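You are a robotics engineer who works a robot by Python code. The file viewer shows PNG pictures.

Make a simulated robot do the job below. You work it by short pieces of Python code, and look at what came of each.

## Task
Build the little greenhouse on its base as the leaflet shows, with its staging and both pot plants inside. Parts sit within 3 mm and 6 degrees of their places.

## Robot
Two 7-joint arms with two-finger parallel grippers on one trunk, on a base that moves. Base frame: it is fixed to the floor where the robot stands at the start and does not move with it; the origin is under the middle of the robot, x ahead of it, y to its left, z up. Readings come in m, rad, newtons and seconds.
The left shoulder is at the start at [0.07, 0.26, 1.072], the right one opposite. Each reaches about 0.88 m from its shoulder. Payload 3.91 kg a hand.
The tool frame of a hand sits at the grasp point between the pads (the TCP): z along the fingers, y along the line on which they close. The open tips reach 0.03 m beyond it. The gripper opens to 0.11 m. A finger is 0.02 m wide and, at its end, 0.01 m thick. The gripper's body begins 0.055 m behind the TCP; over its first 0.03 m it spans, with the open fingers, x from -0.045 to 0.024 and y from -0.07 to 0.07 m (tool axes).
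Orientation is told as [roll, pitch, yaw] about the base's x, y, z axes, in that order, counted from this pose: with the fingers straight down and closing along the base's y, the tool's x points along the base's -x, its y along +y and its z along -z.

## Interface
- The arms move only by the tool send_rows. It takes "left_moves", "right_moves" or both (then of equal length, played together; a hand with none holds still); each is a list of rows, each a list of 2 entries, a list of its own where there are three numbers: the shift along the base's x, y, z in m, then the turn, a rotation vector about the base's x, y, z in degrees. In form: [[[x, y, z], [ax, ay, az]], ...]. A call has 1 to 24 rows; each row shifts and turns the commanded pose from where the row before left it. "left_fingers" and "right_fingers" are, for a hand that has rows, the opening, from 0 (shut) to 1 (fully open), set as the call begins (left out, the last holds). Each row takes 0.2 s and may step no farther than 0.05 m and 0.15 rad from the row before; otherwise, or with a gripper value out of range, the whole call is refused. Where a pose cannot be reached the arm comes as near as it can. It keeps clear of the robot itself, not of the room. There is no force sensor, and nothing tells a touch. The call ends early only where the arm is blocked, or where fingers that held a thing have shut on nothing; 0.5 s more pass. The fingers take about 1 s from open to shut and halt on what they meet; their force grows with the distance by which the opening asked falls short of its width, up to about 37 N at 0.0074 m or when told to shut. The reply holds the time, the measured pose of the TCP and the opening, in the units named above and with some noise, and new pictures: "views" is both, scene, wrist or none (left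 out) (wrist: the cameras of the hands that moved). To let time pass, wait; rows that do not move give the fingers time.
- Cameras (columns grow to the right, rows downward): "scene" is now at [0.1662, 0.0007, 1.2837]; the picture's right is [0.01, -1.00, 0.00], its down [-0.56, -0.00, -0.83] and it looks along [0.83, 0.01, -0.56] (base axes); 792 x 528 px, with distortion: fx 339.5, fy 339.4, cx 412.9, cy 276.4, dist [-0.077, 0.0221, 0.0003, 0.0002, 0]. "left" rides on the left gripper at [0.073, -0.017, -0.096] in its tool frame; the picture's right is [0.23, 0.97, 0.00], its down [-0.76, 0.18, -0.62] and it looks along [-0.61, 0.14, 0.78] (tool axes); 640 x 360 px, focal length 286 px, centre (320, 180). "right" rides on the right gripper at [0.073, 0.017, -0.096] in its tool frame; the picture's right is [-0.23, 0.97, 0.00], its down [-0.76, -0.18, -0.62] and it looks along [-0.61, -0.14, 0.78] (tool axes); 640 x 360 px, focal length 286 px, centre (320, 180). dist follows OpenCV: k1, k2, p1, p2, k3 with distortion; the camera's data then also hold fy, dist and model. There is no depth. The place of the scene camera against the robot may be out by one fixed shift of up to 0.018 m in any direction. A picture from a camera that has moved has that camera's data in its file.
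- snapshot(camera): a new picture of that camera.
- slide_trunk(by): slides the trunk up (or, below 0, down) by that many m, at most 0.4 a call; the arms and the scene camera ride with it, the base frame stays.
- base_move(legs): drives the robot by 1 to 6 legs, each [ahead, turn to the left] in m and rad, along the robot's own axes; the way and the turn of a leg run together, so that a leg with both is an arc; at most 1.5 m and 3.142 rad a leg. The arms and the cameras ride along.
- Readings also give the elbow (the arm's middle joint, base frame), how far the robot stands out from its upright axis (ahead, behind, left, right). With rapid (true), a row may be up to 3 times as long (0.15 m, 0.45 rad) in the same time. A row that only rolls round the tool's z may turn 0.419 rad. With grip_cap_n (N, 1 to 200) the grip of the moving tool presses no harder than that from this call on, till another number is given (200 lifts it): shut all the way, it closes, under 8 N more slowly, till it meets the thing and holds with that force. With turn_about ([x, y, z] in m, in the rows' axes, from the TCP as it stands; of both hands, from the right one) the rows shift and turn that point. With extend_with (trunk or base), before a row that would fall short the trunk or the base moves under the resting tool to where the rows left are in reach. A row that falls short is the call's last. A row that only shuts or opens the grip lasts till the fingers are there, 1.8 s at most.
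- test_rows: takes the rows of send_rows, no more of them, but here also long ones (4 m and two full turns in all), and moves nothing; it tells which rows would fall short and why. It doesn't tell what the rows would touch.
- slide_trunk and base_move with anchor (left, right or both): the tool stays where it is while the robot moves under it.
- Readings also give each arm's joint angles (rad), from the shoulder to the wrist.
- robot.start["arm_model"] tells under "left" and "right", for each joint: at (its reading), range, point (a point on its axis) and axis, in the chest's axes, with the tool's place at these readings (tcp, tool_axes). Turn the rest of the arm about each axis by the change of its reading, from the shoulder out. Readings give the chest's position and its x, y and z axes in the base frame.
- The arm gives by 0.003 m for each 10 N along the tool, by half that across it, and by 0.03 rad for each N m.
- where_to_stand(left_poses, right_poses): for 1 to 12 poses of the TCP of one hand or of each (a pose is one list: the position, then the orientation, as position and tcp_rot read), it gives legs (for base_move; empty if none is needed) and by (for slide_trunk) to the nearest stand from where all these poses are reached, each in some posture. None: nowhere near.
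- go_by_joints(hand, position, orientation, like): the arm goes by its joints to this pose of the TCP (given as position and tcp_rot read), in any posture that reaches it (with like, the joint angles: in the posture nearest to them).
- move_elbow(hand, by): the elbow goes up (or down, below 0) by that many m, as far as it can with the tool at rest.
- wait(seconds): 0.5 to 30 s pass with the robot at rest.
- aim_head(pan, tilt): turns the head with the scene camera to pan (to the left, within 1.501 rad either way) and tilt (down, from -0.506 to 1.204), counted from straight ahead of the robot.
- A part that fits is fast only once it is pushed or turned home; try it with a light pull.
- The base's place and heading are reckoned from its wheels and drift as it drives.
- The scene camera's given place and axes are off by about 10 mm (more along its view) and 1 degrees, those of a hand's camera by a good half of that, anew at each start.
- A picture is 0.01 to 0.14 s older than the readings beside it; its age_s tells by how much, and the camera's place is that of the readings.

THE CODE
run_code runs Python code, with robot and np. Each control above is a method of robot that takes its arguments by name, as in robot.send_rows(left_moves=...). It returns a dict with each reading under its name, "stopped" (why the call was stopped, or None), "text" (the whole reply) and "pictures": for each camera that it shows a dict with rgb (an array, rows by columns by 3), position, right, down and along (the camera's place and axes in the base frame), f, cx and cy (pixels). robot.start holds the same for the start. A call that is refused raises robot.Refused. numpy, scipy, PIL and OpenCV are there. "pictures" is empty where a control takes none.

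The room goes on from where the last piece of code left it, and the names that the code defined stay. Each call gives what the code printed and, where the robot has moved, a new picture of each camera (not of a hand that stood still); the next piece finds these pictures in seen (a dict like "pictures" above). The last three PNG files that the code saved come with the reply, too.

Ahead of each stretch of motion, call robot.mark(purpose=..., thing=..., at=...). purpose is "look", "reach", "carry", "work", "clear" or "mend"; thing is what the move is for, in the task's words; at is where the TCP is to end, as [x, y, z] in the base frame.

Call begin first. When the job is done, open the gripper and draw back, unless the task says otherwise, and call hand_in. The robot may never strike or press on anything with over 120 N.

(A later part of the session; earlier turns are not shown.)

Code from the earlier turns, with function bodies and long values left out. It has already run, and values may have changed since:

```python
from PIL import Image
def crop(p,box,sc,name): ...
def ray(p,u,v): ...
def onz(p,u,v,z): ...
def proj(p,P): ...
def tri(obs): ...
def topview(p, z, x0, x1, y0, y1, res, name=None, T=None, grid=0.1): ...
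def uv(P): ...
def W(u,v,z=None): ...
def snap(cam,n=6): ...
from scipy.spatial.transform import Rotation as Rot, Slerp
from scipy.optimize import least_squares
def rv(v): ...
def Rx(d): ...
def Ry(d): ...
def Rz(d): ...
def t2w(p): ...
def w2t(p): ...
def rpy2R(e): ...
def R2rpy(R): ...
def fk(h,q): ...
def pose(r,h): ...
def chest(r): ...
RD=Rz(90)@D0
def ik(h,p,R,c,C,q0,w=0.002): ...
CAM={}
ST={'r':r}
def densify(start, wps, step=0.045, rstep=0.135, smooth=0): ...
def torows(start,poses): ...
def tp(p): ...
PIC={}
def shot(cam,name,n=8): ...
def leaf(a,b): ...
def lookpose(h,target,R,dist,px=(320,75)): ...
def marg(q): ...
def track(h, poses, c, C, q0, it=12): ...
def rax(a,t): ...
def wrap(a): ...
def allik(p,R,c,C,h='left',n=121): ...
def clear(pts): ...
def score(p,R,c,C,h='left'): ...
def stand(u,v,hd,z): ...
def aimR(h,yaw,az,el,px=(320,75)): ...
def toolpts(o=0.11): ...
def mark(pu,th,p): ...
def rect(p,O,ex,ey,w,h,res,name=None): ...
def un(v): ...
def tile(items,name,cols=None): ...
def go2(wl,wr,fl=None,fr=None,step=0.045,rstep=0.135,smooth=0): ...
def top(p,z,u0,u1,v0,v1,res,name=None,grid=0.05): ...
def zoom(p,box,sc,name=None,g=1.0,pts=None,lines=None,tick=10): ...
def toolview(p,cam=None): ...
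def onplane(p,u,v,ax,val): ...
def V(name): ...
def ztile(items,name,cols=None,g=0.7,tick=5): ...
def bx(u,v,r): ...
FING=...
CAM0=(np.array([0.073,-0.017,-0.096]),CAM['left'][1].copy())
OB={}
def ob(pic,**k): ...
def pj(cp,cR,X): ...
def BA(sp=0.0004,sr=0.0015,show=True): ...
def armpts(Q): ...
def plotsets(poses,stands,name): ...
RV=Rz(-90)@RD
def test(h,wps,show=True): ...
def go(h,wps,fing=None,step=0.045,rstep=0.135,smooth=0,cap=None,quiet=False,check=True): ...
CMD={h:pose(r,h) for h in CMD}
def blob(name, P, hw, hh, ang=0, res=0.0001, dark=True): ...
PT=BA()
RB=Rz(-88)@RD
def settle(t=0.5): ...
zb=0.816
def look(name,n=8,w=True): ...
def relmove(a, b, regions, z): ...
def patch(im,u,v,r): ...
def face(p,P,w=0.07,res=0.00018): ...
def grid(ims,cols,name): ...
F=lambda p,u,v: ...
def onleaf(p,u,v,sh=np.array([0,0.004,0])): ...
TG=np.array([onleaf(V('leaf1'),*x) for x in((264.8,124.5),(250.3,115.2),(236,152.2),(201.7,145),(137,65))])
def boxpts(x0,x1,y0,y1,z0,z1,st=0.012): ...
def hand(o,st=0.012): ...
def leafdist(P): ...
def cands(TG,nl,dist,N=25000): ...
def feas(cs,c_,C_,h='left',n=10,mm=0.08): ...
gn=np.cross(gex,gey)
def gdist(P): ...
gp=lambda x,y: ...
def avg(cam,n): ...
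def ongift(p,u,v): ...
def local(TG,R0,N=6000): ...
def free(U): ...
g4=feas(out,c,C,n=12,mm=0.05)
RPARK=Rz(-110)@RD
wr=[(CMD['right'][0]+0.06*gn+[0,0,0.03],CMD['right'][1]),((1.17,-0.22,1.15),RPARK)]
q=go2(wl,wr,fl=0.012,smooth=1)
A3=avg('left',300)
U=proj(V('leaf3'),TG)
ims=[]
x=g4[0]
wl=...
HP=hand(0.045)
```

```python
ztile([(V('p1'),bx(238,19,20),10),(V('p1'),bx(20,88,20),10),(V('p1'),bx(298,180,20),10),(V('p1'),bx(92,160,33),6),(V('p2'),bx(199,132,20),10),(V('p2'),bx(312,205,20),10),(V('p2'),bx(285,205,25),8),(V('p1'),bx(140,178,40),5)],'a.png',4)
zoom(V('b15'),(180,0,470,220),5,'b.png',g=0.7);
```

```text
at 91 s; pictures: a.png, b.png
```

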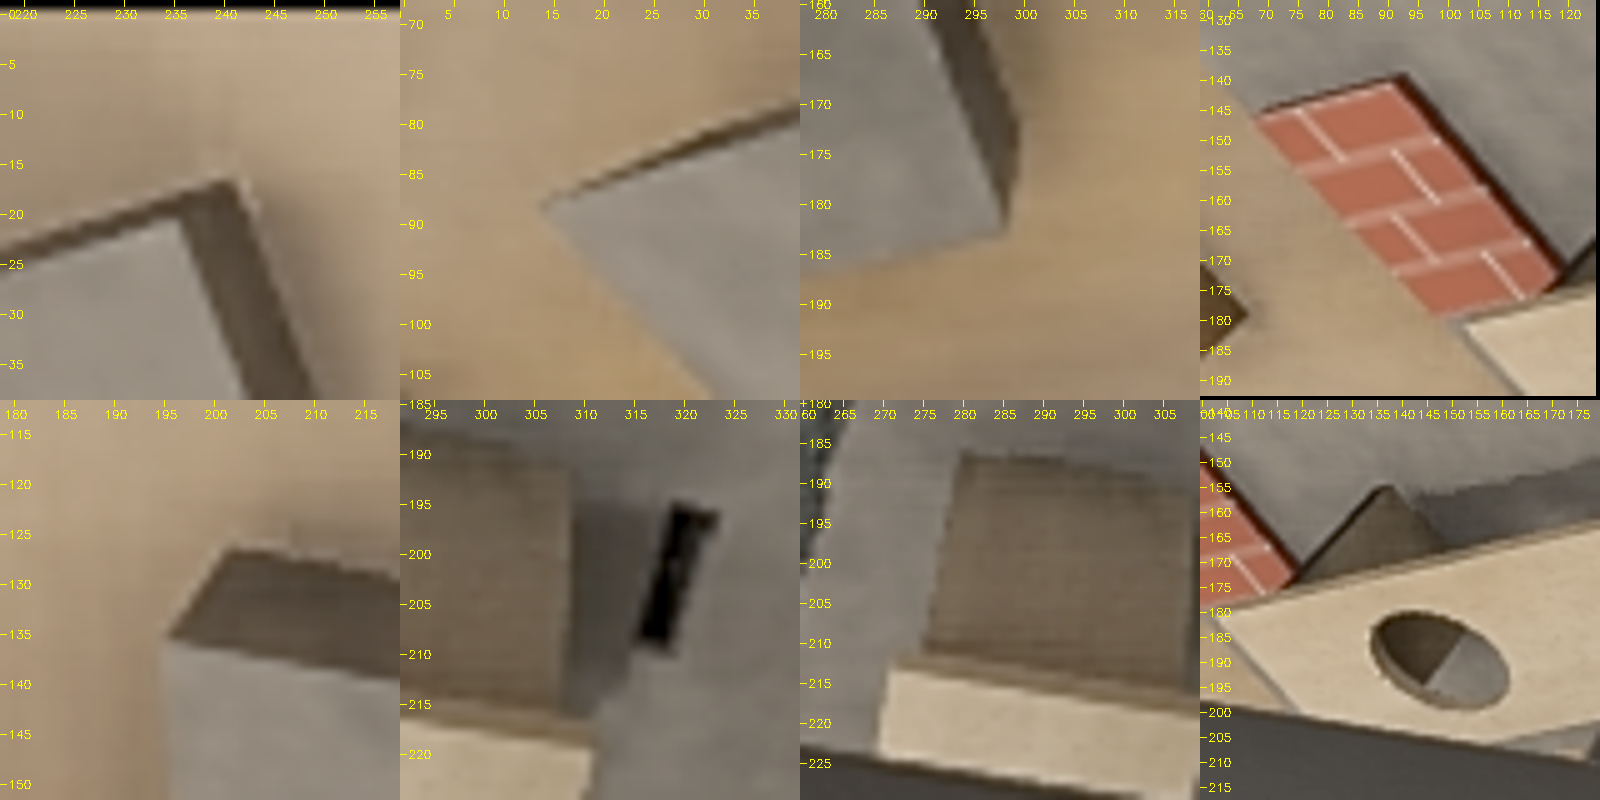

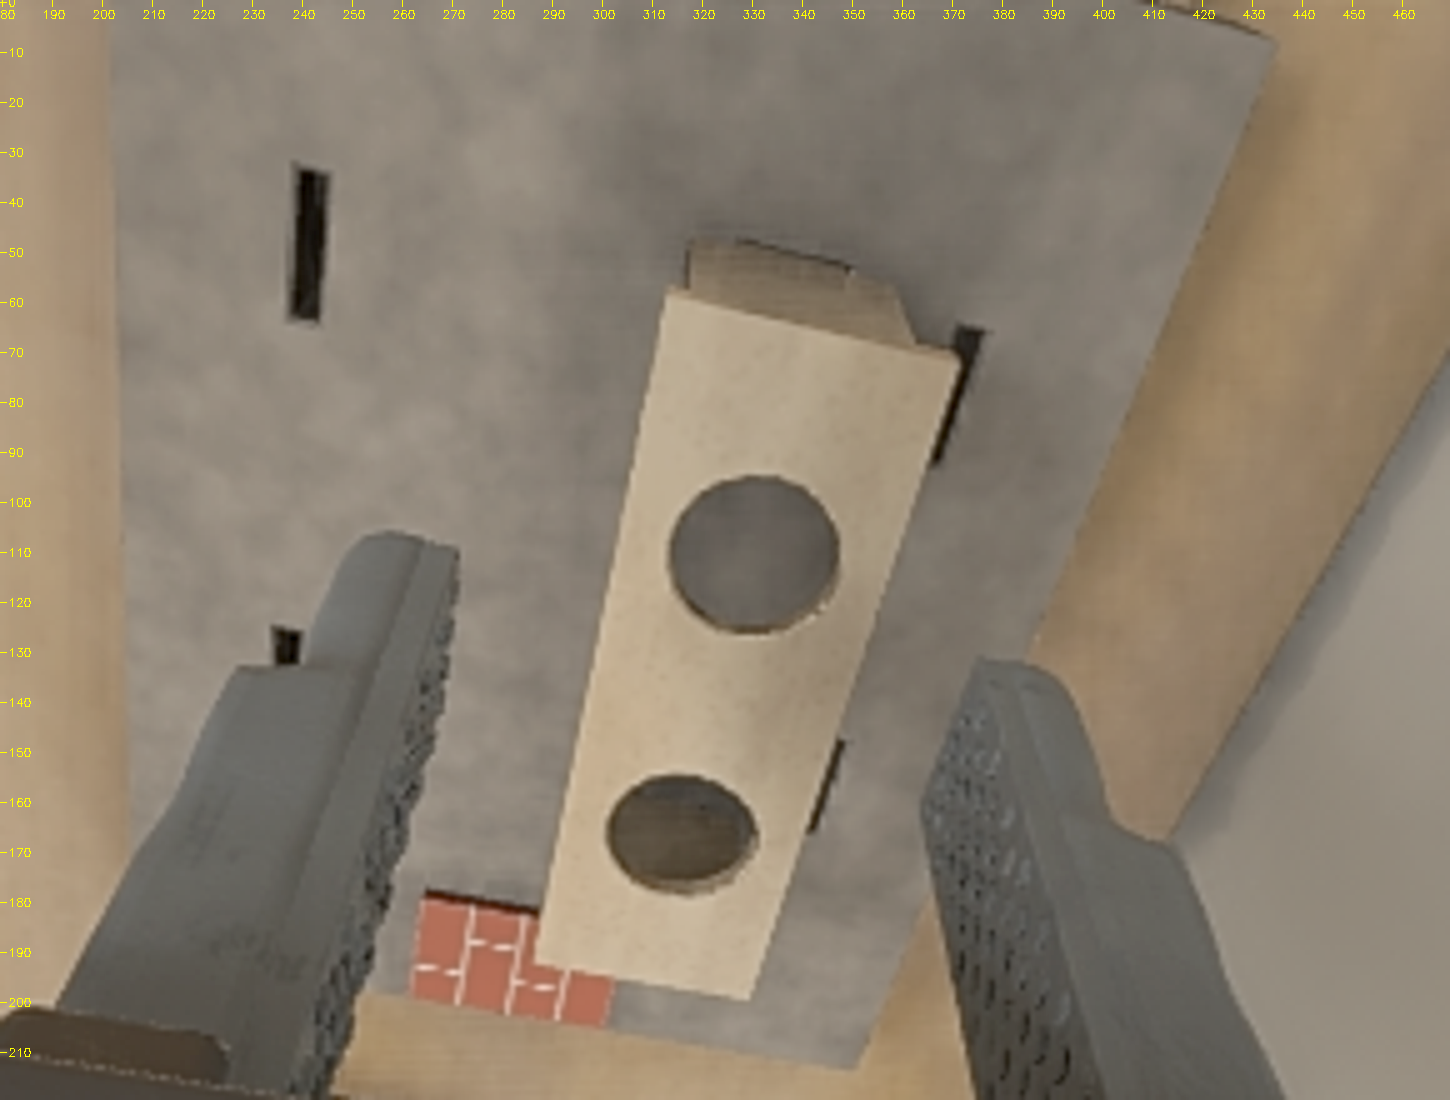

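```python
LOOSE={'s1','s2','s3','b2','b3','b4','b6'};LEVEL=[['SL','FL','FR','NL','NR','NLe','Bmm','Bpm','Bmp','Bpp'],['Smm','Smp','Spm','Spp','H1','H2'],['sh1','sh2','smm','smp','spm','spp'],['th1','th2','tmm','tmp','tpm','tpp'],['Tmm','Tmp']]
EXTRA=[]
def BA(sp=0.0006,sr=0.002,show=True):
    names=[n for n in OB if len(OB[n])>1];pics=sorted({k for n in names for k in OB[n]})
    X0=np.array([PT[n] if n in PT else tri([(V(k),*OB[n][k]) for k in OB[n]])[0] for n in names])
    idx={k:[(i,OB[n][k]) for i,n in enumerate(names) if k in OB[n]] for k in pics}
    idx={k:(np.array([a for a,b in v]),np.array([b for a,b in v])) for k,v in idx.items()}
    F=np.array(FING);spv=np.array([0.0025 if k in LOOSE else sp for k in pics])[:,None]
    LV=[[names.index(n) for n in g if n in names] for g in LEVEL]
    def unpack(x): return CAM0[0]+x[:3],rv(x[3:6])@CAM0[1],x[6:9],x[9:9+6*len(pics)].reshape(-1,6),X0+x[9+6*len(pics):].reshape(-1,3)
    def f(x):
        cp,cR,fg,d,X=unpack(x);out=[x[:3]/0.004,x[3:6]/0.01,fg/[0.002,0.002,0.0007],(d[:,:3]/spv).ravel(),d[:,3:].ravel()/sr]
        out.append((pj(cp,cR,np.c_[F[:,2]*(0.009+fg[0]),F[:,1]*(F[:,0]/2+fg[1]),np.full(len(F),0.03+fg[2])])-F[:,3:]).ravel()/0.7)
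        for g in LV:
            if len(g)>1: out.append((X[g,2]-X[g,2].mean())/0.0002)
        for j,k in enumerate(pics):
            t_,R_=PIC[k]['cmd'];R_=rv(d[j,3:])@R_;t_=t_+d[j,:3]
            out.append((pj(t_+R_@cp,R_@cR,X[idx[k][0]])-idx[k][1]).ravel()/0.4)
        return np.concatenate(out)
    so=least_squares(f,np.zeros(9+6*len(pics)+3*len(names)),x_scale=0.001,loss='soft_l1',f_scale=2)
    cp,cR,fg,d,X=unpack(so.x);CAM['left']=(cp,cR)
    sd=np.sqrt(np.diag(np.linalg.inv(so.jac.T@so.jac)))
    for j,k in enumerate(pics):
        t_,R_=PIC[k]['cmd'];PIC[k]['fit']=(t_+d[j,:3],rv(d[j,3:])@R_)
        if show: print(k,(d[j,:3]*1000).round(2),np.degrees(d[j,3:]).round(2),'maxres',np.abs(proj(V(k),X[idx[k][0]])-idx[k][1]).max().round(2))
    print('cam',(so.x[:3]*1000).round(2),'+-',(sd[:3]*1000).round(2),np.degrees(so.x[3:6]).round(2),'+-',np.degrees(sd[3:6]).round(2),'fing',fg*1000)
    return dict(zip(names,X))
ob('p1',Bmm=(235,20),Tmm=(241,16.1),Bpm=(13.4,88.3),Bmp=(298.3,182.8),Tmp=(299.7,172.3),K1=(68,145.6),K2=(91.2,140.3),Spm=(102,180.3),H2=(147.3,190),pur=(329.5,136.5))
ob('p2',Bmm=(195,135.4),Tmm=(201.3,126),FL=(318.8,202.5),Smm=(270.3,213.2),Smp=(310.8,219.5),pur=(305,124))
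ob('b15',Bmp=(434.6,7.2),Bpp=(350.6,213.3),K1=(261.4,198.8),K2=(264,179),Smm=(312.5,58.2),Smp=(371.8,71.8),Spm=(286.5,191.7),Spp=(329.2,199.2),H1=(330.2,111),H2=(315.7,166.7))
ob('b2',Bmp=(414.2,17.5));ob('b3',K1=(337.7,196.6),K2=(343.6,174.7))
for nm,ks in(('p1',('NL','NR')),('b15',('NL',)),('b9',('NL','NR'))):
    for k in ks: o=blob(nm,dict(NL=(0.264,0.352,zb),NR=(0.338,0.3545,zb))[k],0.016,0.007);ob(nm,**{k:o[0]});print(nm,k,o[1:])
PT=BA()
for n in PT: print(n,PT[n])
```

```text
p1 NL (array([0.2632, 0.3533, 0.816 ]), np.float64(21.4), np.float64(5.2))
p1 NR (array([0.3347, 0.3559, 0.816 ]), np.float64(21.1), np.float64(5.3))
b15 NL (array([0.2639, 0.354 , 0.816 ]), np.float64(20.9), np.float64(5.2))
b9 NL (array([0.2642, 0.3517, 0.816 ]), np.float64(21.4), np.float64(5.1))
b9 NR (array([0.3384, 0.3542, 0.816 ]), np.float64(21.2), np.float64(4.8))
b15 [ 0.37 -1.13 -0.22] [0.   0.06 0.01] maxres 0.57
b2 [-0.4   0.42 -0.98] [-0.   -0.03  0.01] maxres 0.65
b3 [ 1.03 -0.05  1.71] [-0.01 -0.03  0.06] maxres 0.32
b5 [-0.06  0.49 -0.01] [ 0.01  0.02 -0.02] maxres 0.19
b8 [-0.7   0.38 -0.65] [ 0.05  0.03 -0.01] maxres 0.38
b9 [ 0.26  0.02 -0.49] [0.02 0.03 0.02] maxres 0.43
p1 [-0.04  0.27  0.55] [-0.01 -0.11 -0.06] maxres 0.56
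p2 [ 0.06 -0.32  0.88] [-0.05 -0.06 -0.02] maxres 0.43
s1 [-0.06  0.21  0.28] [ 0.01  0.   -0.  ] maxres 0.2
s2 [ 0.69  1.61 -0.13] [ 0.01 -0.01 -0.  ] maxres 0.2
s3 [-0.63 -1.86 -0.15] [-0.    0.    0.01] maxres 0.09
cam [ 0.61  3.1  -4.91] +- [0.64 0.55 1.02] [ 0.95 -0.1   0.81] +- [0.18 0.2  0.15] fing [0.5796 0.9201 0.1302]
sh2 [0.8576 0.4652 0.8501]
spp [0.8877 0.4823 0.8502]
spm [0.887  0.4466 0.8502]
foot [0.8814 0.3931 0.8006]
sh1 [0.8116 0.4663 0.8501]
smm [0.7812 0.4492 0.8502]
smp [0.7822 0.4853 0.8502]
SL [0.2489 0.4204 0.8184]
FL [0.26   0.4485 0.8185]
FR [0.3317 0.4504 0.8185]
NLe [0.2521 0.353  0.8185]
tmm [0.2551 0.3326 0.871 ]
tmp [0.2558 0.368  0.871 ]
tpm [0.3596 0.3293 0.871 ]
tpp [0.3606 0.3647 0.871 ]
th1 [0.2852 0.3491 0.871 ]
th2 [0.3306 0.3479 0.871 ]
NL [0.2636 0.3526 0.8185]
NR [0.3362 0.3548 0.8185]
Bmm [0.2106 0.3241 0.8184]
Tmm [0.2105 0.3242 0.8014]
Bmp [0.206  0.4731 0.8185]
K1 [0.3995 0.3849 0.8221]
K2 [0.3727 0.384  0.8234]
Spm [0.3521 0.4055 0.8596]
H2 [0.3214 0.4227 0.8596]
pur [0.1624 0.4138 0.8432]
Smm [0.2457 0.4022 0.8596]
Smp [0.2442 0.4385 0.8596]
at 91 s; pictures: none, as the robot has not moved
```

```python
zt=0.8014;zb=0.8185
def circ(c_,r_,z,n=40): a=np.linspace(0,2*np.pi,n);return np.c_[c_[0]+r_*np.cos(a),c_[1]+r_*np.sin(a),np.full(n,z)]
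def fitcirc(obs,z=None,r=None,z0=0.82):
    def f(x):
        zz=x[3] if z is None else z;rr=x[2] if r is None else r
        return [np.linalg.norm(onz(V(k),u_,v_,zz)[:2]-x[:2])-rr for k,u_,v_ in obs]+[1e-6*x[2],1e-6*x[3]]
    x0=np.r_[np.mean([onz(V(k),u_,v_,z or z0)[:2] for k,u_,v_ in obs],0)+[0.003,0],0.012,z0]
    so=least_squares(f,x0,x_scale=0.001);print(so.x,(so.fun*1000).round(2));return so.x
# rim top outer edge, purple
fitcirc([('p2',297.7,118),('p2',329.5,117),('p1',311.7,131),('p1',341.5,131)],r=0.013)
fitcirc([('p2',314,95.7),('p2',307,99),('p2',321.5,98.5),('p1',327,110.5),('p1',320,113.7),('p1',334,113.7)],z=zt)
def potl(c_,z=zt): return [circ(c_,0.009,z),circ(c_,0.013,z+0.019),circ(c_,0.013,z+0.026)]
cP=(0.1645,0.4185);cR_=(0.1235,0.4590)
ztile([(V('p2'),bx(314,118,30),9,dict(lines=[potl(cP)])),(V('p1'),bx(327,133,30),9,dict(lines=[potl(cP)])),(V('p2'),bx(381,75,30),9,dict(lines=[potl(cR_)]))],'a.png')
```

```text
[0.1662 0.4209 0.     0.826 ] [-0.01 -0.01  0.    0.01  0.    0.  ]
[0.1656 0.4206 0.0096 0.    ] [ 0.27 -0.22 -0.01  0.41 -0.12 -0.34  0.    0.  ]
at 91 s; pictures: a.png
```

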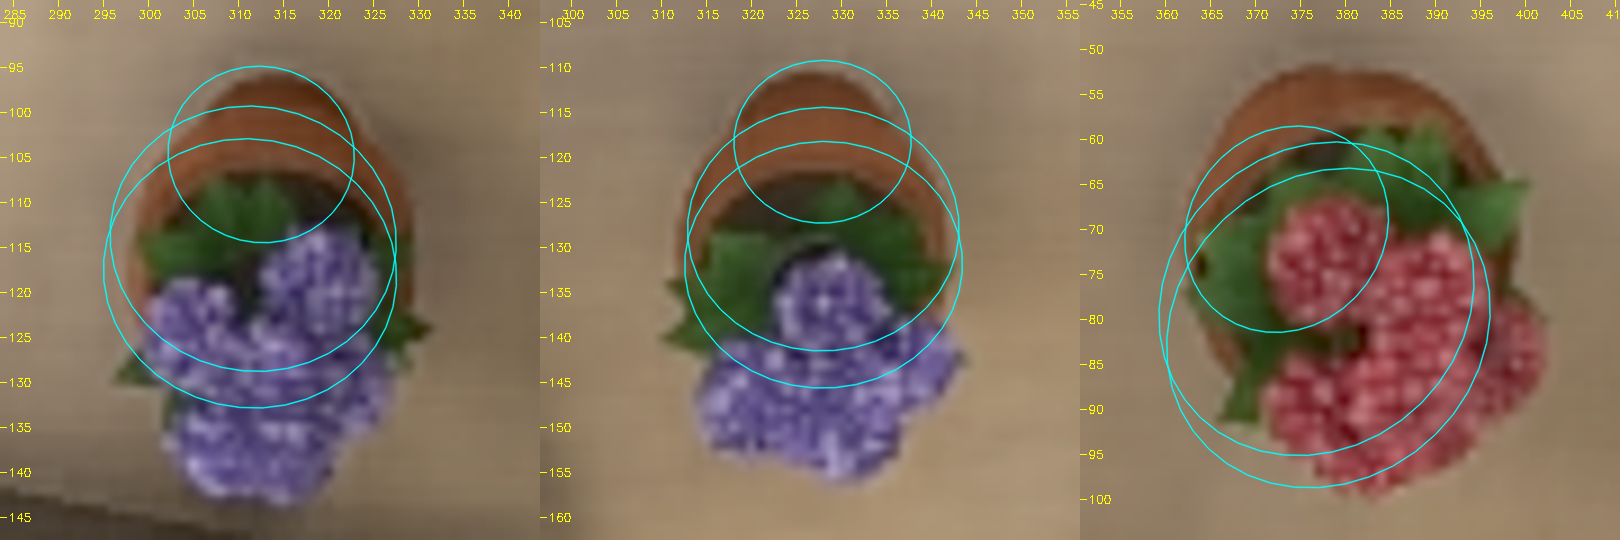

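```python
cP=(0.1657,0.4206);G=np.array([*cP,0.849])
mark('reach','purple pot plant',G)
go('left',[((0.163,0.4206,0.90),RB),((*cP,0.88),RB),(G,RB)],step=0.02);look('p3')
ztile([(V('p3'),bx(322,145,55),8,dict(lines=[potl(cP)]))],'a.png',tick=10)
```

```text
left cmd [0.1657 0.4206 0.849 ] err mm [-1.1 -0.5 -0.5] deg [ 0.12 -0.17 -0.1 ] open 0.0447 q [0.265, 1.511, -2.091, 1.189, 0.272, 0.312, 1.058] elb [0.28 0.35 1.32] chest z 1.3671
at 93 s; pictures: scene, left, a.png
```

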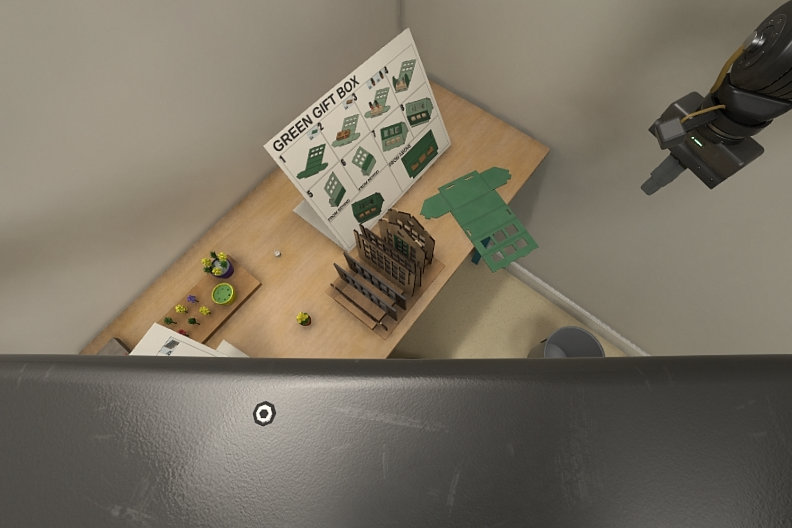

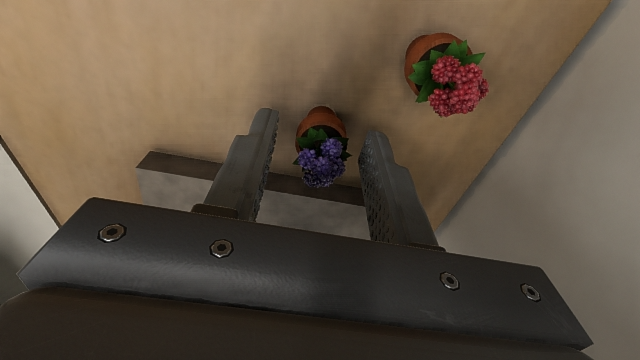

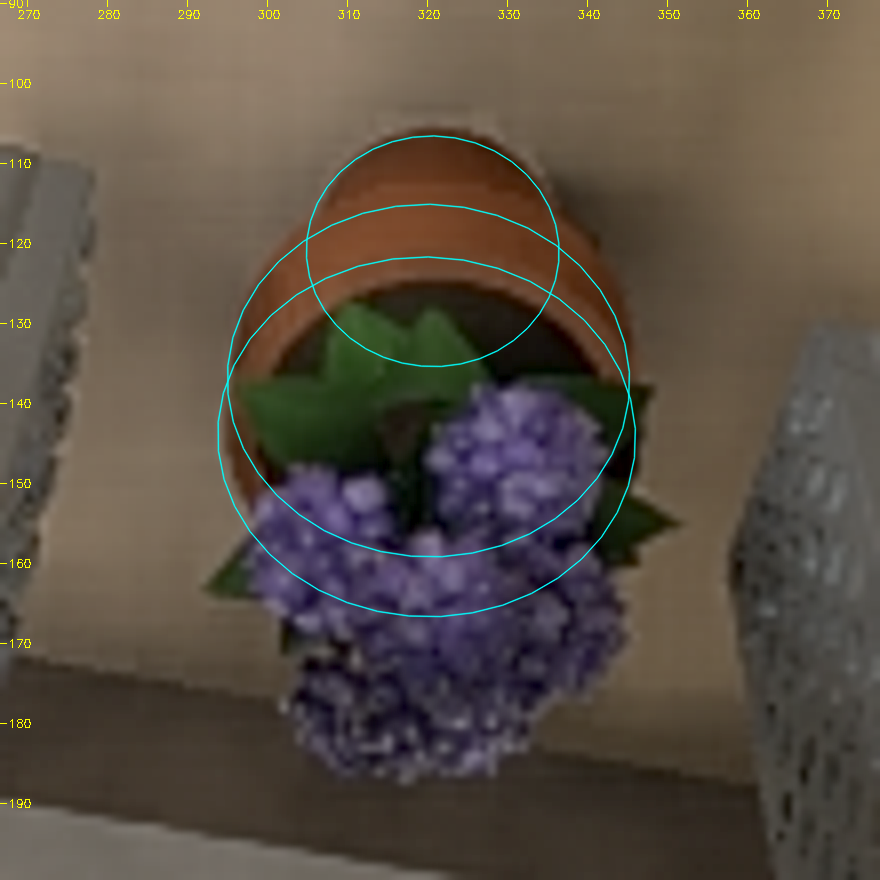

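```python
go('left',[(G,RB)],fing=0.0,cap=14)
H2=PT['H2'];H1=H2-Rz(2)@[0.046,0,0];print(H1,onz(V('b15'),330.2,111,H2[2]))
mark('carry','purple pot plant',(*H2[:2],0.891))
go('left',[((0.167,0.4206,0.90),RB),((0.20,0.421,0.935),RB),((0.30,0.4225,0.935),RB),((*H2[:2],0.915),RB)],step=0.03,smooth=1);look('p4')
def held(z0): t_=CMD['left'][0];return potl(t_[:2],t_[2]-z0)
ztile([(V('p4'),bx(322,110,100),5,dict(lines=[held(0.849-zt),[circ(H2,0.0113,H2[2]),circ(H1,0.0113,H2[2])]]))],'a.png',tick=10)
```

```text
left cmd [0.1657 0.4206 0.849 ] err mm [-1.1  0.  -0.6] deg [ 0.   -0.06 -0.1 ] open 0.0262 q [0.265, 1.511, -2.087, 1.189, 0.265, 0.314, 1.056] elb [0.28 0.35 1.32] chest z 1.3671
[0.2754 0.4211 0.8596] [0.275  0.4212 0.8596]
left cmd [0.3214 0.4227 0.915 ] err mm [-2.8  1.6 -1.7] deg [ 0.01 -0.17 -0.1 ] open 0.0262 q [0.387, 1.737, -1.571, 1.721, -0.386, 0.016, 0.937] elb [0.27 0.34 1.4 ] chest z 1.3671
at 98 s; pictures: scene, left, a.png
```

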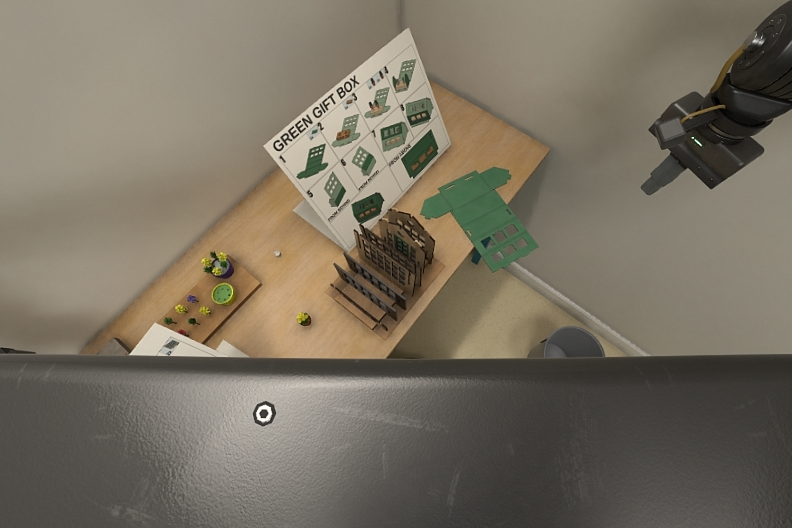

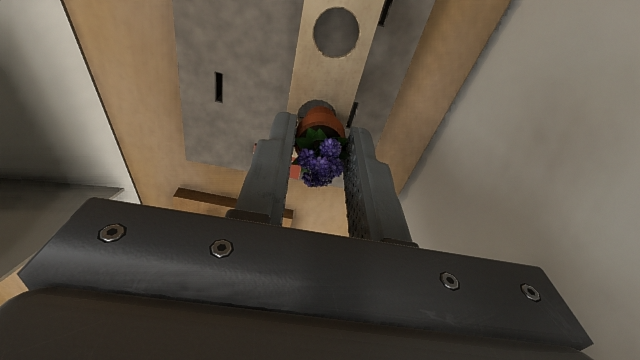

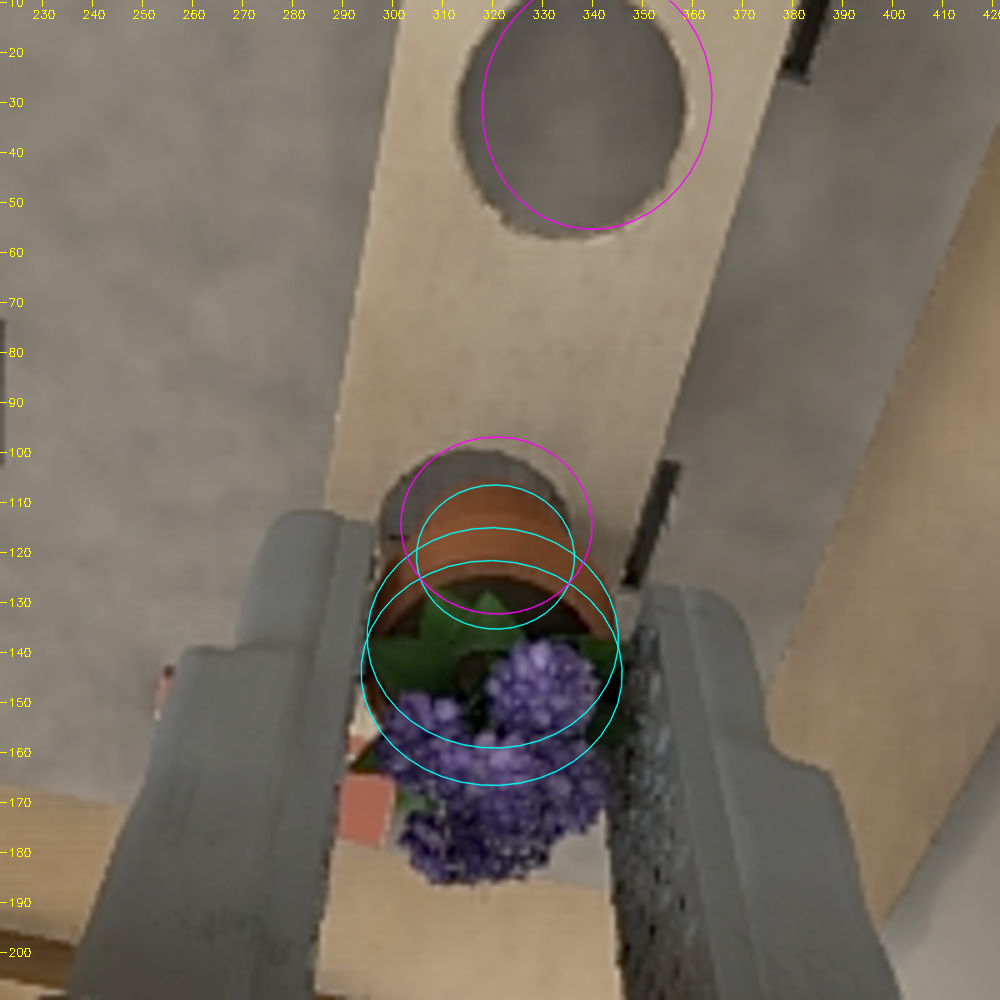

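```python
T_=H2[:2]+[0.0014,-0.0024]
go('left',[((*T_,0.908),RB),((*T_,0.8905),RB)],step=0.007)
mark('clear','purple pot plant',(*T_,0.95))
go('left',[((*T_,0.8905),RB)],fing=0.04)
cR_=(0.1175,0.4602)
print(fitcirc([('p3',405,62),('p3',415,39.5),('p3',440,32.5),('p3',456,37)],z=zt+0.019,r=0.013))
wp=[((*T_,0.94),RB),((0.29,0.425,0.955),RB),((0.15,0.452,0.935),RB),((0.1175,0.458,0.895),RB)]
test('left',wp+[((*cR_,0.849),RB)])
mark('reach','red pot plant',(*cR_,0.849))
go('left',wp,step=0.03,smooth=1);look('p5')
ztile([(V('p5'),bx(322,110,55),8,dict(lines=[potl(cR_)]))],'a.png',tick=10);print(onz(V('p2'),500,0,zt),onz(V('p3'),612,0,zt))
```

```text
left cmd [0.3228 0.4203 0.8905] err mm [-3.7  1.5  2.4] deg [ 0.17  0.06 -0.04] open 0.0262 q [0.372, 1.682, -1.592, 1.684, -0.347, -0.007, 0.941] elb [0.28 0.35 1.38] chest z 1.3668
left cmd [0.3228 0.4203 0.8905] err mm [-2.7  1.5  0.7] deg [ 0.11  0.06 -0.04] open 0.0401 q [0.372, 1.681, -1.59, 1.682, -0.353, -0.003, 0.941] elb [0.28 0.35 1.38] chest z 1.3667
[0.1175 0.4589 0.     0.    ] [-0.72  0.9  -0.45 -0.16  0.    0.  ]
[0.1175 0.4589 0.     0.    ]
every row is in reach
left cmd [0.1175 0.458  0.895 ] err mm [-0.2  0.3  1.5] deg [-0.17  0.05 -0.1 ] open 0.0401 q [0.239, 1.522, -2.204, 0.962, 0.452, 0.513, 1.206] elb [0.27 0.34 1.32] chest z 1.3668
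[0.0566 0.5266 0.8014] [0.077  0.5289 0.8014]
at 104 s; pictures: scene, left, a.png
```

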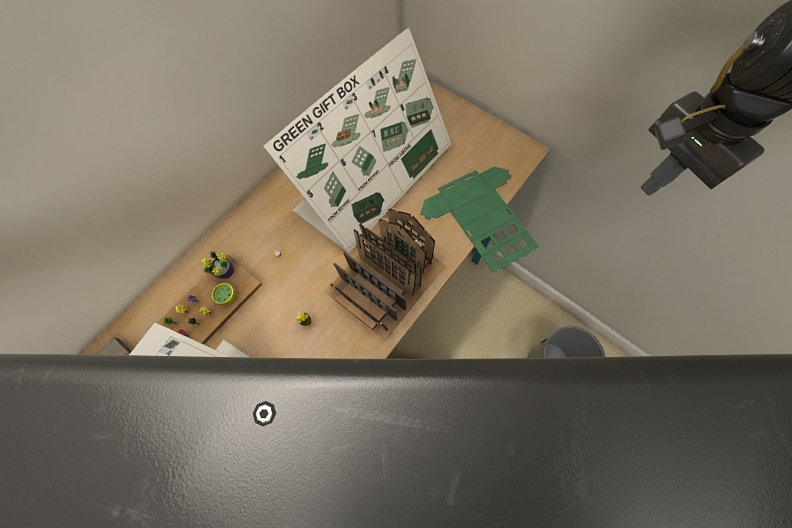

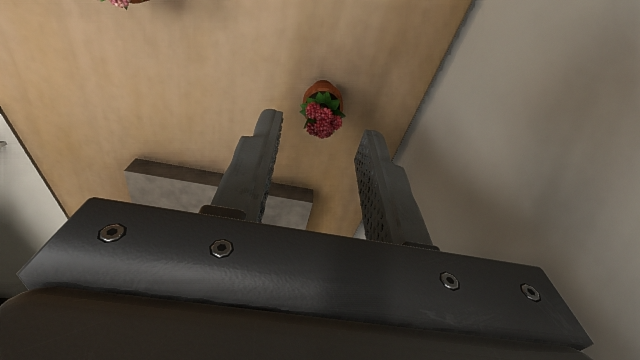

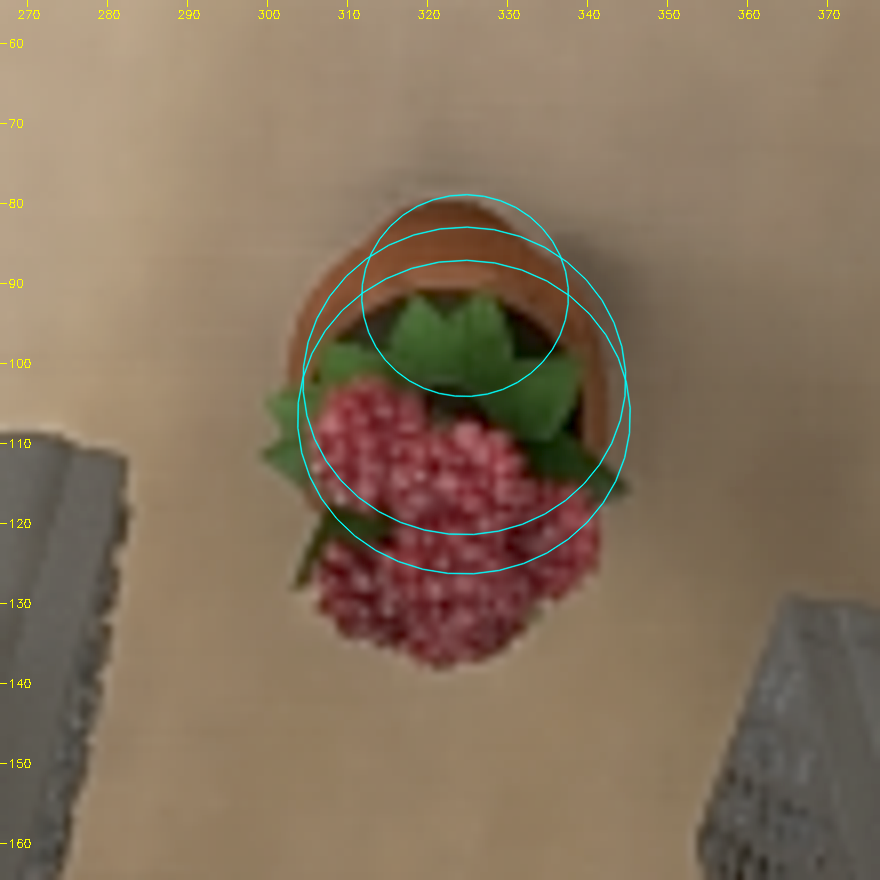

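```python
G=np.array([0.118,0.459,0.849])
go('left',[(G,RB)],step=0.018)
go('left',[(G,RB)],fing=0.0,cap=14)
T_=H1[:2]+[0.001,-0.0015]
mark('carry','red pot plant',(*T_,0.891))
go('left',[((0.12,0.457,0.90),RB),((0.16,0.445,0.935),RB),((0.255,0.422,0.935),RB),((*T_,0.915),RB)],step=0.03,smooth=1);look('p6')
ztile([(V('p6'),bx(322,130,100),5,dict(lines=[held(0.849-zt),[circ(H1,0.0113,H2[2])],potl(H2,H2[2]-0.018)[1:]]))],'a.png',tick=10)
```

```text
left cmd [0.118 0.459 0.849] err mm [-3.1  0.1  0.6] deg [-0.17  0.05 -0.1 ] open 0.0401 q [0.014, 1.347, -2.119, 0.705, 0.606, 0.522, 1.407] elb [0.28 0.33 1.26] chest z 1.3673
left cmd [0.118 0.459 0.849] err mm [-2.7 -0.   0.4] deg [-0.18  0.11 -0.1 ] open 0.0286 q [0.019, 1.349, -2.121, 0.71, 0.599, 0.522, 1.401] elb [0.28 0.33 1.25] chest z 1.3673
left cmd [0.2764 0.4196 0.915 ] err mm [-3.5 -0.3 -3.2] deg [-0.06  0.11 -0.21] open 0.0286 q [0.34, 1.749, -1.67, 1.649, -0.246, 0.091, 0.901] elb [0.27 0.34 1.4 ] chest z 1.3663
at 110 s; pictures: scene, left, a.png
```

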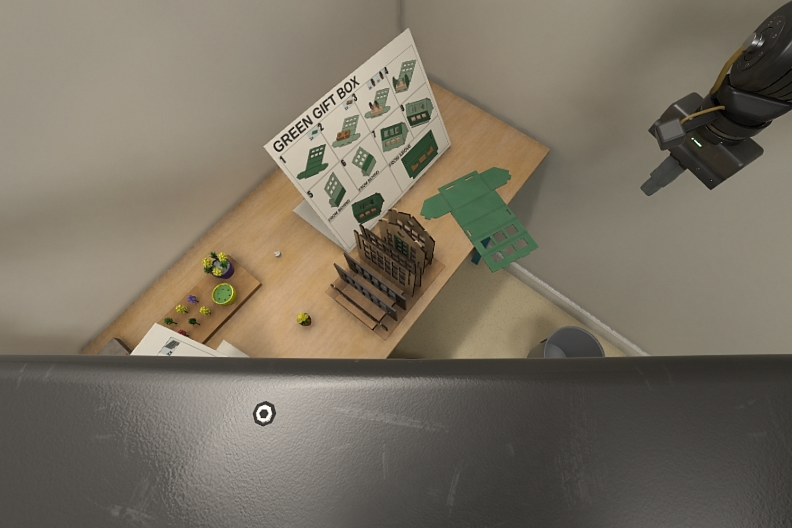

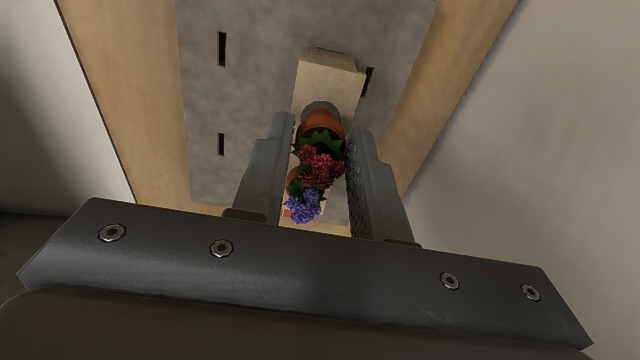

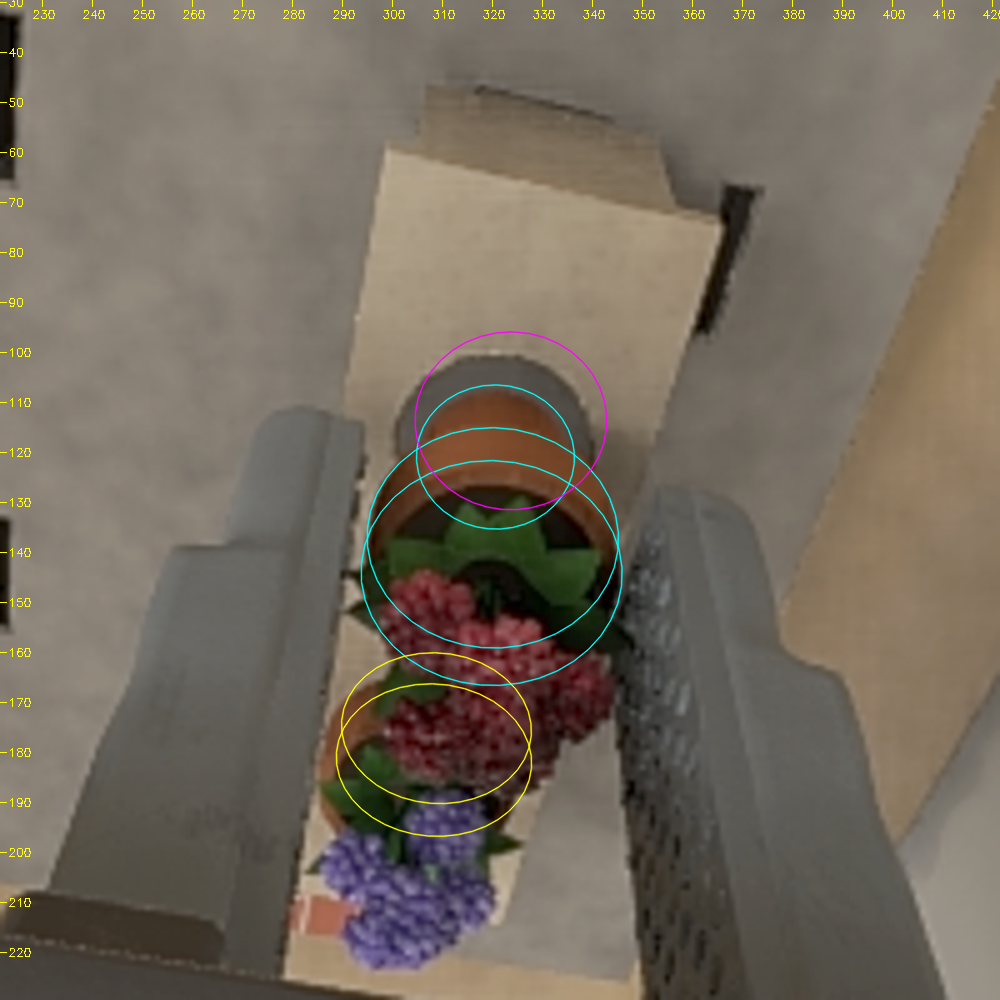

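```python
T_=T_+[0.001,0]
go('left',[((*T_,0.908),RB),((*T_,0.8915),RB)],step=0.007)
mark('clear','red pot plant',(*T_,0.96))
go('left',[((*T_,0.8915),RB)],fing=0.042)
go('left',[((*T_,0.945),RB),((0.283,0.415,0.97),RB)],step=0.028);look('p7')
ztile([(V('p7'),(200,0,440,200),6,dict(lines=[potl(H1,H2[2]-0.018)[1:],potl(H2,H2[2]-0.018)[1:]]))],'a.png',tick=10)
```

```text
left cmd [0.2774 0.4196 0.8915] err mm [-3.4 -0.2  0.5] deg [0.28 0.18 0.08] open 0.0286 q [0.33, 1.698, -1.689, 1.611, -0.213, 0.079, 0.911] elb [0.27 0.34 1.38] chest z 1.3682
left cmd [0.2774 0.4196 0.8915] err mm [-1.3  0.5 -0.1] deg [-0.17 -0.01  0.02] open 0.0422 q [0.332, 1.695, -1.686, 1.604, -0.218, 0.087, 0.911] elb [0.27 0.35 1.38] chest z 1.3662
left cmd [0.283 0.415 0.97 ] err mm [-1.5 -1.5  0.1] deg [-0.    0.11 -0.1 ] open 0.0422 q [0.34, 1.892, -1.59, 1.798, -0.325, 0.087, 0.909] elb [0.26 0.33 1.45] chest z 1.3672
at 114 s; pictures: scene, left, a.png
```

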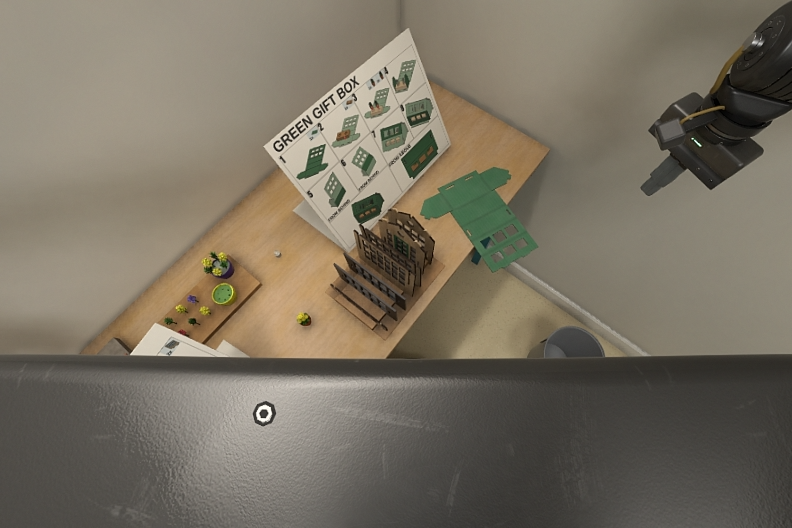

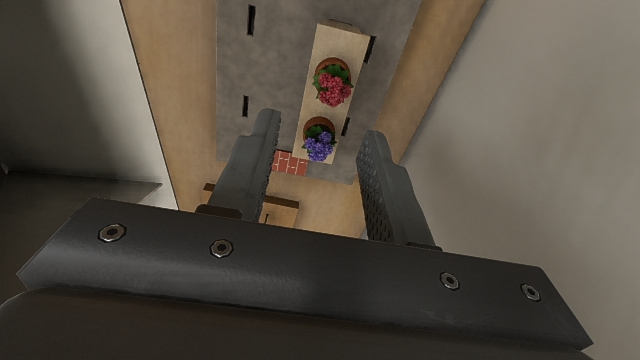

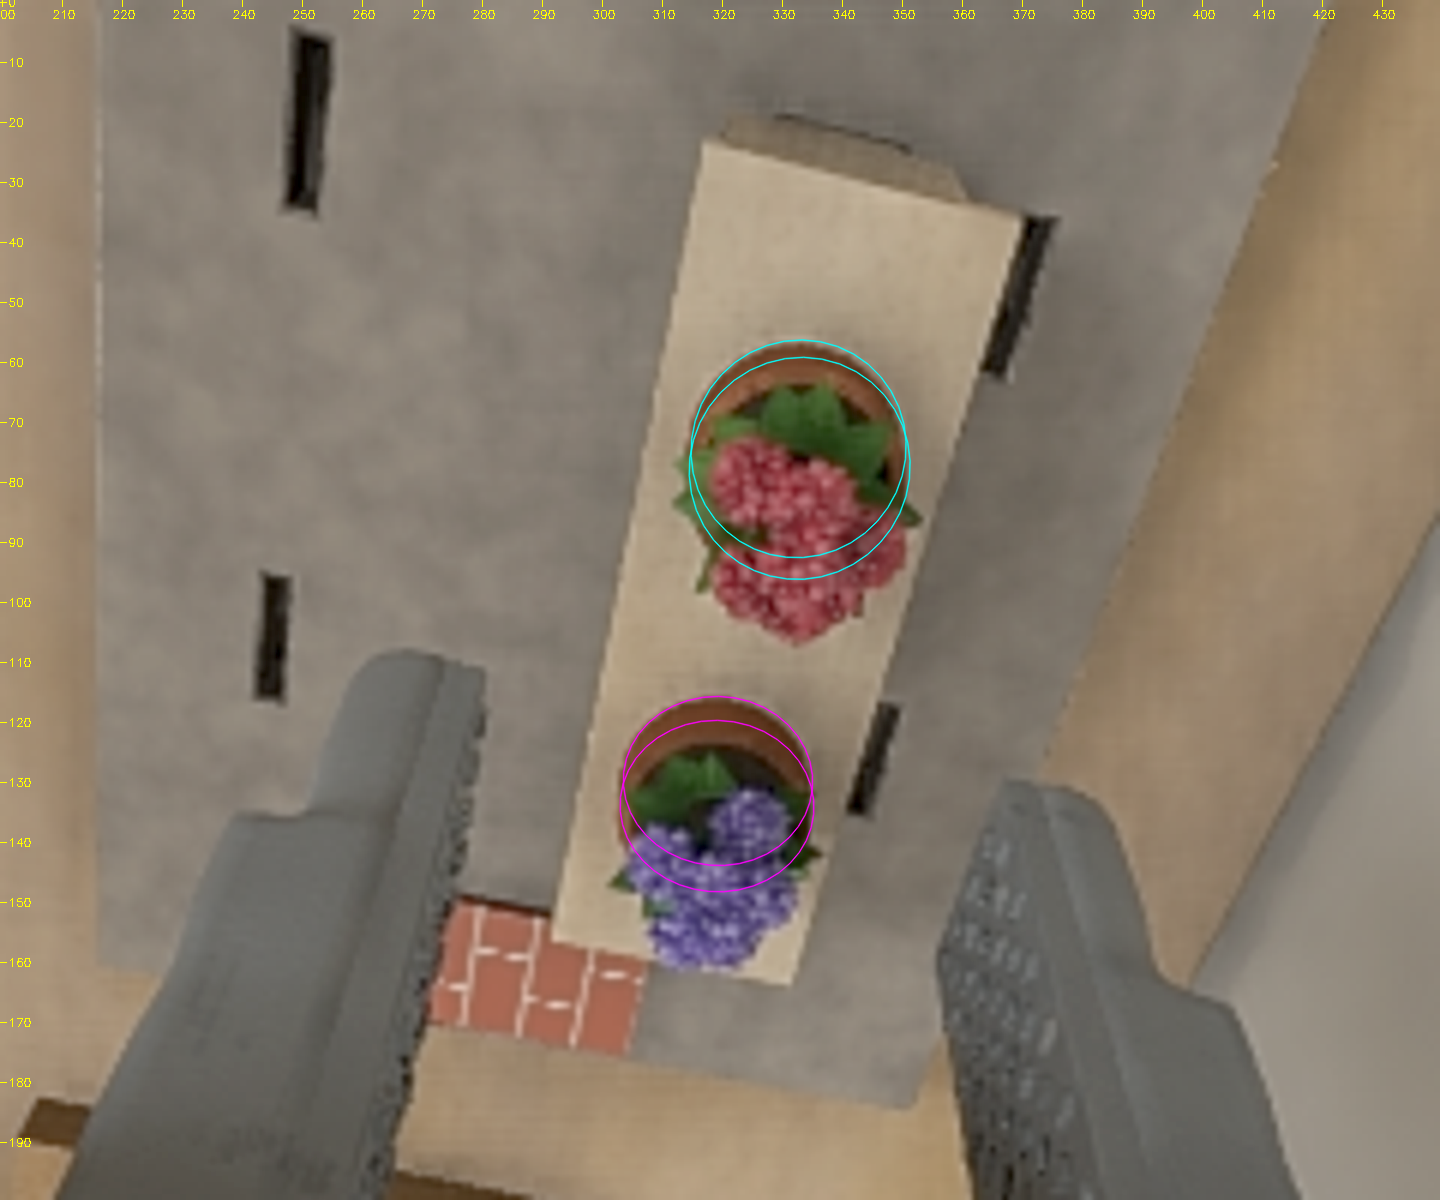

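```python
ob('p7',Smm=(316.8,23.3),Smp=(369.7,35.8),Spm=(291.3,155.8),Spp=(331,163.7),Bpm=(215.8,160.5),Bpp=(351.6,184.3))
for k in('NL','NR'): ob('p7',**{k:blob('p7',PT[k],0.016,0.007)[0]})
RK=Rz(-180)@RD
out_=[((0.45,0.41,1.04),RB),((0.62,0.39,1.06),RB),((0.72,0.30,1.06),RV),((0.76,0.14,1.03),RV),((0.88,0.13,1.05),RK),((0.89,0.1,0.94),RK),((0.89,0.1,1.08),RK)]
back=[((0.76,0.3,1.08),Rz(-110)@RD),((0.6,0.41,1.08),RB),((0.3,0.45,1.03),RB),((0.3,0.45,0.94),RB)]
test('left',out_+back)
```

```text
left hand would fall short: row 10, 11 (row 10: joint 3, 5 at its end (1 is at the shoulder); short by 0.237 m and 0.0 rad; another posture of the arm reaches the last pose; with extend_with the robot looks for a place from which the rows are in reach)
at 114 s; pictures: scene
```

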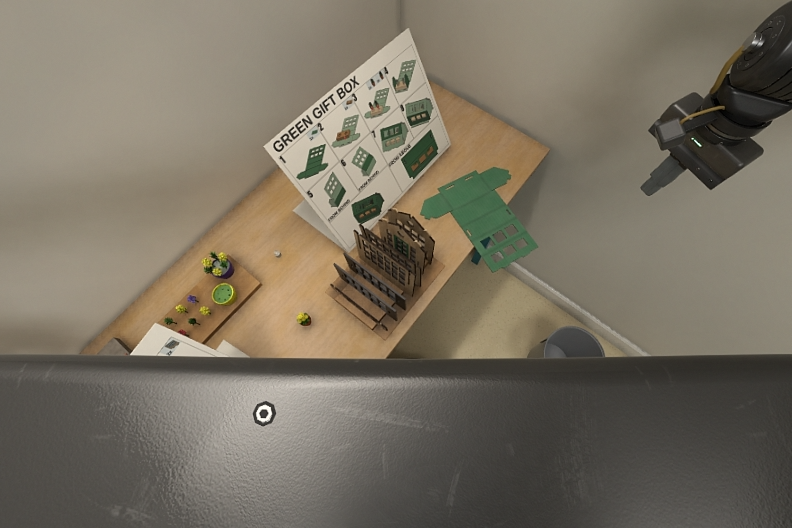

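```python
def tq(wps,h='left'):
    t=robot.test_rows(**{h+'_moves':torows(CMD[h],[(np.array(p,float),R) for p,R in wps])})['text']
    return 'ok' if t.startswith('every') else t[27:90]
for z in(1.08,1.06,1.04,1.02):
    for v in(0.36,0.41,0.45):
        for tl in(0,-10):
            R_=Rx(tl)@RB
            back=[((0.76,0.3,z),Rz(-110)@RD),((0.65,v,z),R_),((0.45,v,z),R_),((0.3,0.45,1.03),RB),((0.3,0.45,0.94),RB)]
            print(z,v,tl,tq(out_+back))
```

```text
1.08 0.36 0  row 10, 11, 12 (row 10: joint 3, 5 at its end (1 is at the sho
1.08 0.36 -10  row 10, 11, 12 (row 10: joint 5 at its end (1 is at the should
1.08 0.41 0  row 10, 11, 12 (row 10: joint 3, 5 at its end (1 is at the sho
1.08 0.41 -10  row 10, 11, 12 (row 10: joint 3, 5 at its end (1 is at the sho
1.08 0.45 0  row 10, 11, 12 (row 10: joint 3, 5 at its end (1 is at the sho
1.08 0.45 -10  row 10, 11, 12 (row 10: joint 3, 5 at its end (1 is at the sho
1.06 0.36 0 ok
1.06 0.36 -10 ok
1.06 0.41 0 ok
1.06 0.41 -10 ok
1.06 0.45 0 ok
1.06 0.45 -10  row 10, 11, 12 (row 10: joint 5 at its end (1 is at the should
1.04 0.36 0 ok
1.04 0.36 -10 ok
1.04 0.41 0 ok
1.04 0.41 -10 ok
1.04 0.45 0 ok
1.04 0.45 -10 ok
1.02 0.36 0 ok
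1.02 0.36 -10 ok
1.02 0.41 0 ok
1.02 0.41 -10 ok
1.02 0.45 0 ok
1.02 0.45 -10 ok
at 114 s; pictures: scene
```

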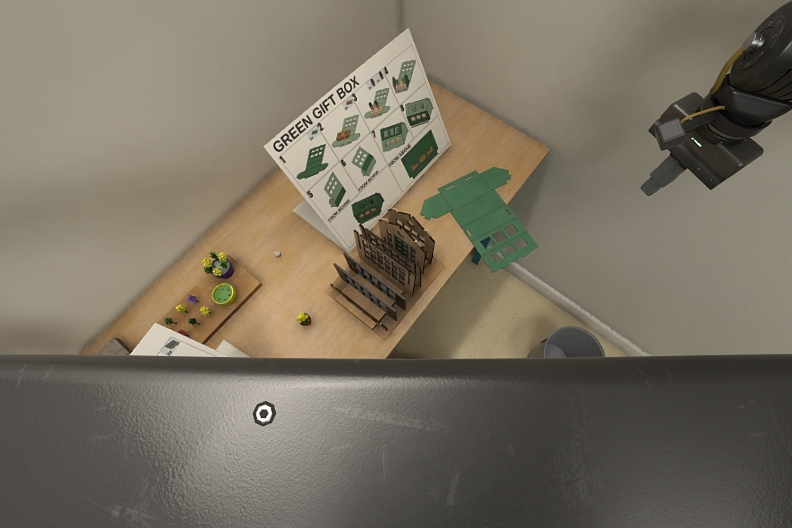

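```python
mark('reach','side wall',(0.89,0.1,0.94))
r=robot.slide_trunk(by=0.055);ST['r']=r
for h in CMD: CMD[h]=(CMD[h][0]+[0,0,0.055],CMD[h][1]);print((pose(r,h)[0]-CMD[h][0])*1000)
c,C=chest(r)
go('left',[((0.45,0.41,1.05),RB),((0.64,0.38,1.06),RB),((0.73,0.29,1.06),RV),((0.765,0.13,1.03),RV)],smooth=1,fing=0.016);look('r1',12)
zoom(V('r1'),(150,0,470,230),5,'a.png',g=0.6);
```

```text
[-2.5168 -0.6875 -0.5   ]
[0.7751 0.5882 2.1   ]
left cmd [0.765 0.13  1.03 ] err mm [ 0.7  1.6 -0.4] deg [-0.11  0.23  0.13] open 0.0157 q [1.475, 0.337, -2.059, 2.34, -1.244, -0.419, 2.868] elb [0.74 0.35 1.37] chest z 1.421
at 120 s; pictures: scene, right, left, a.png
```

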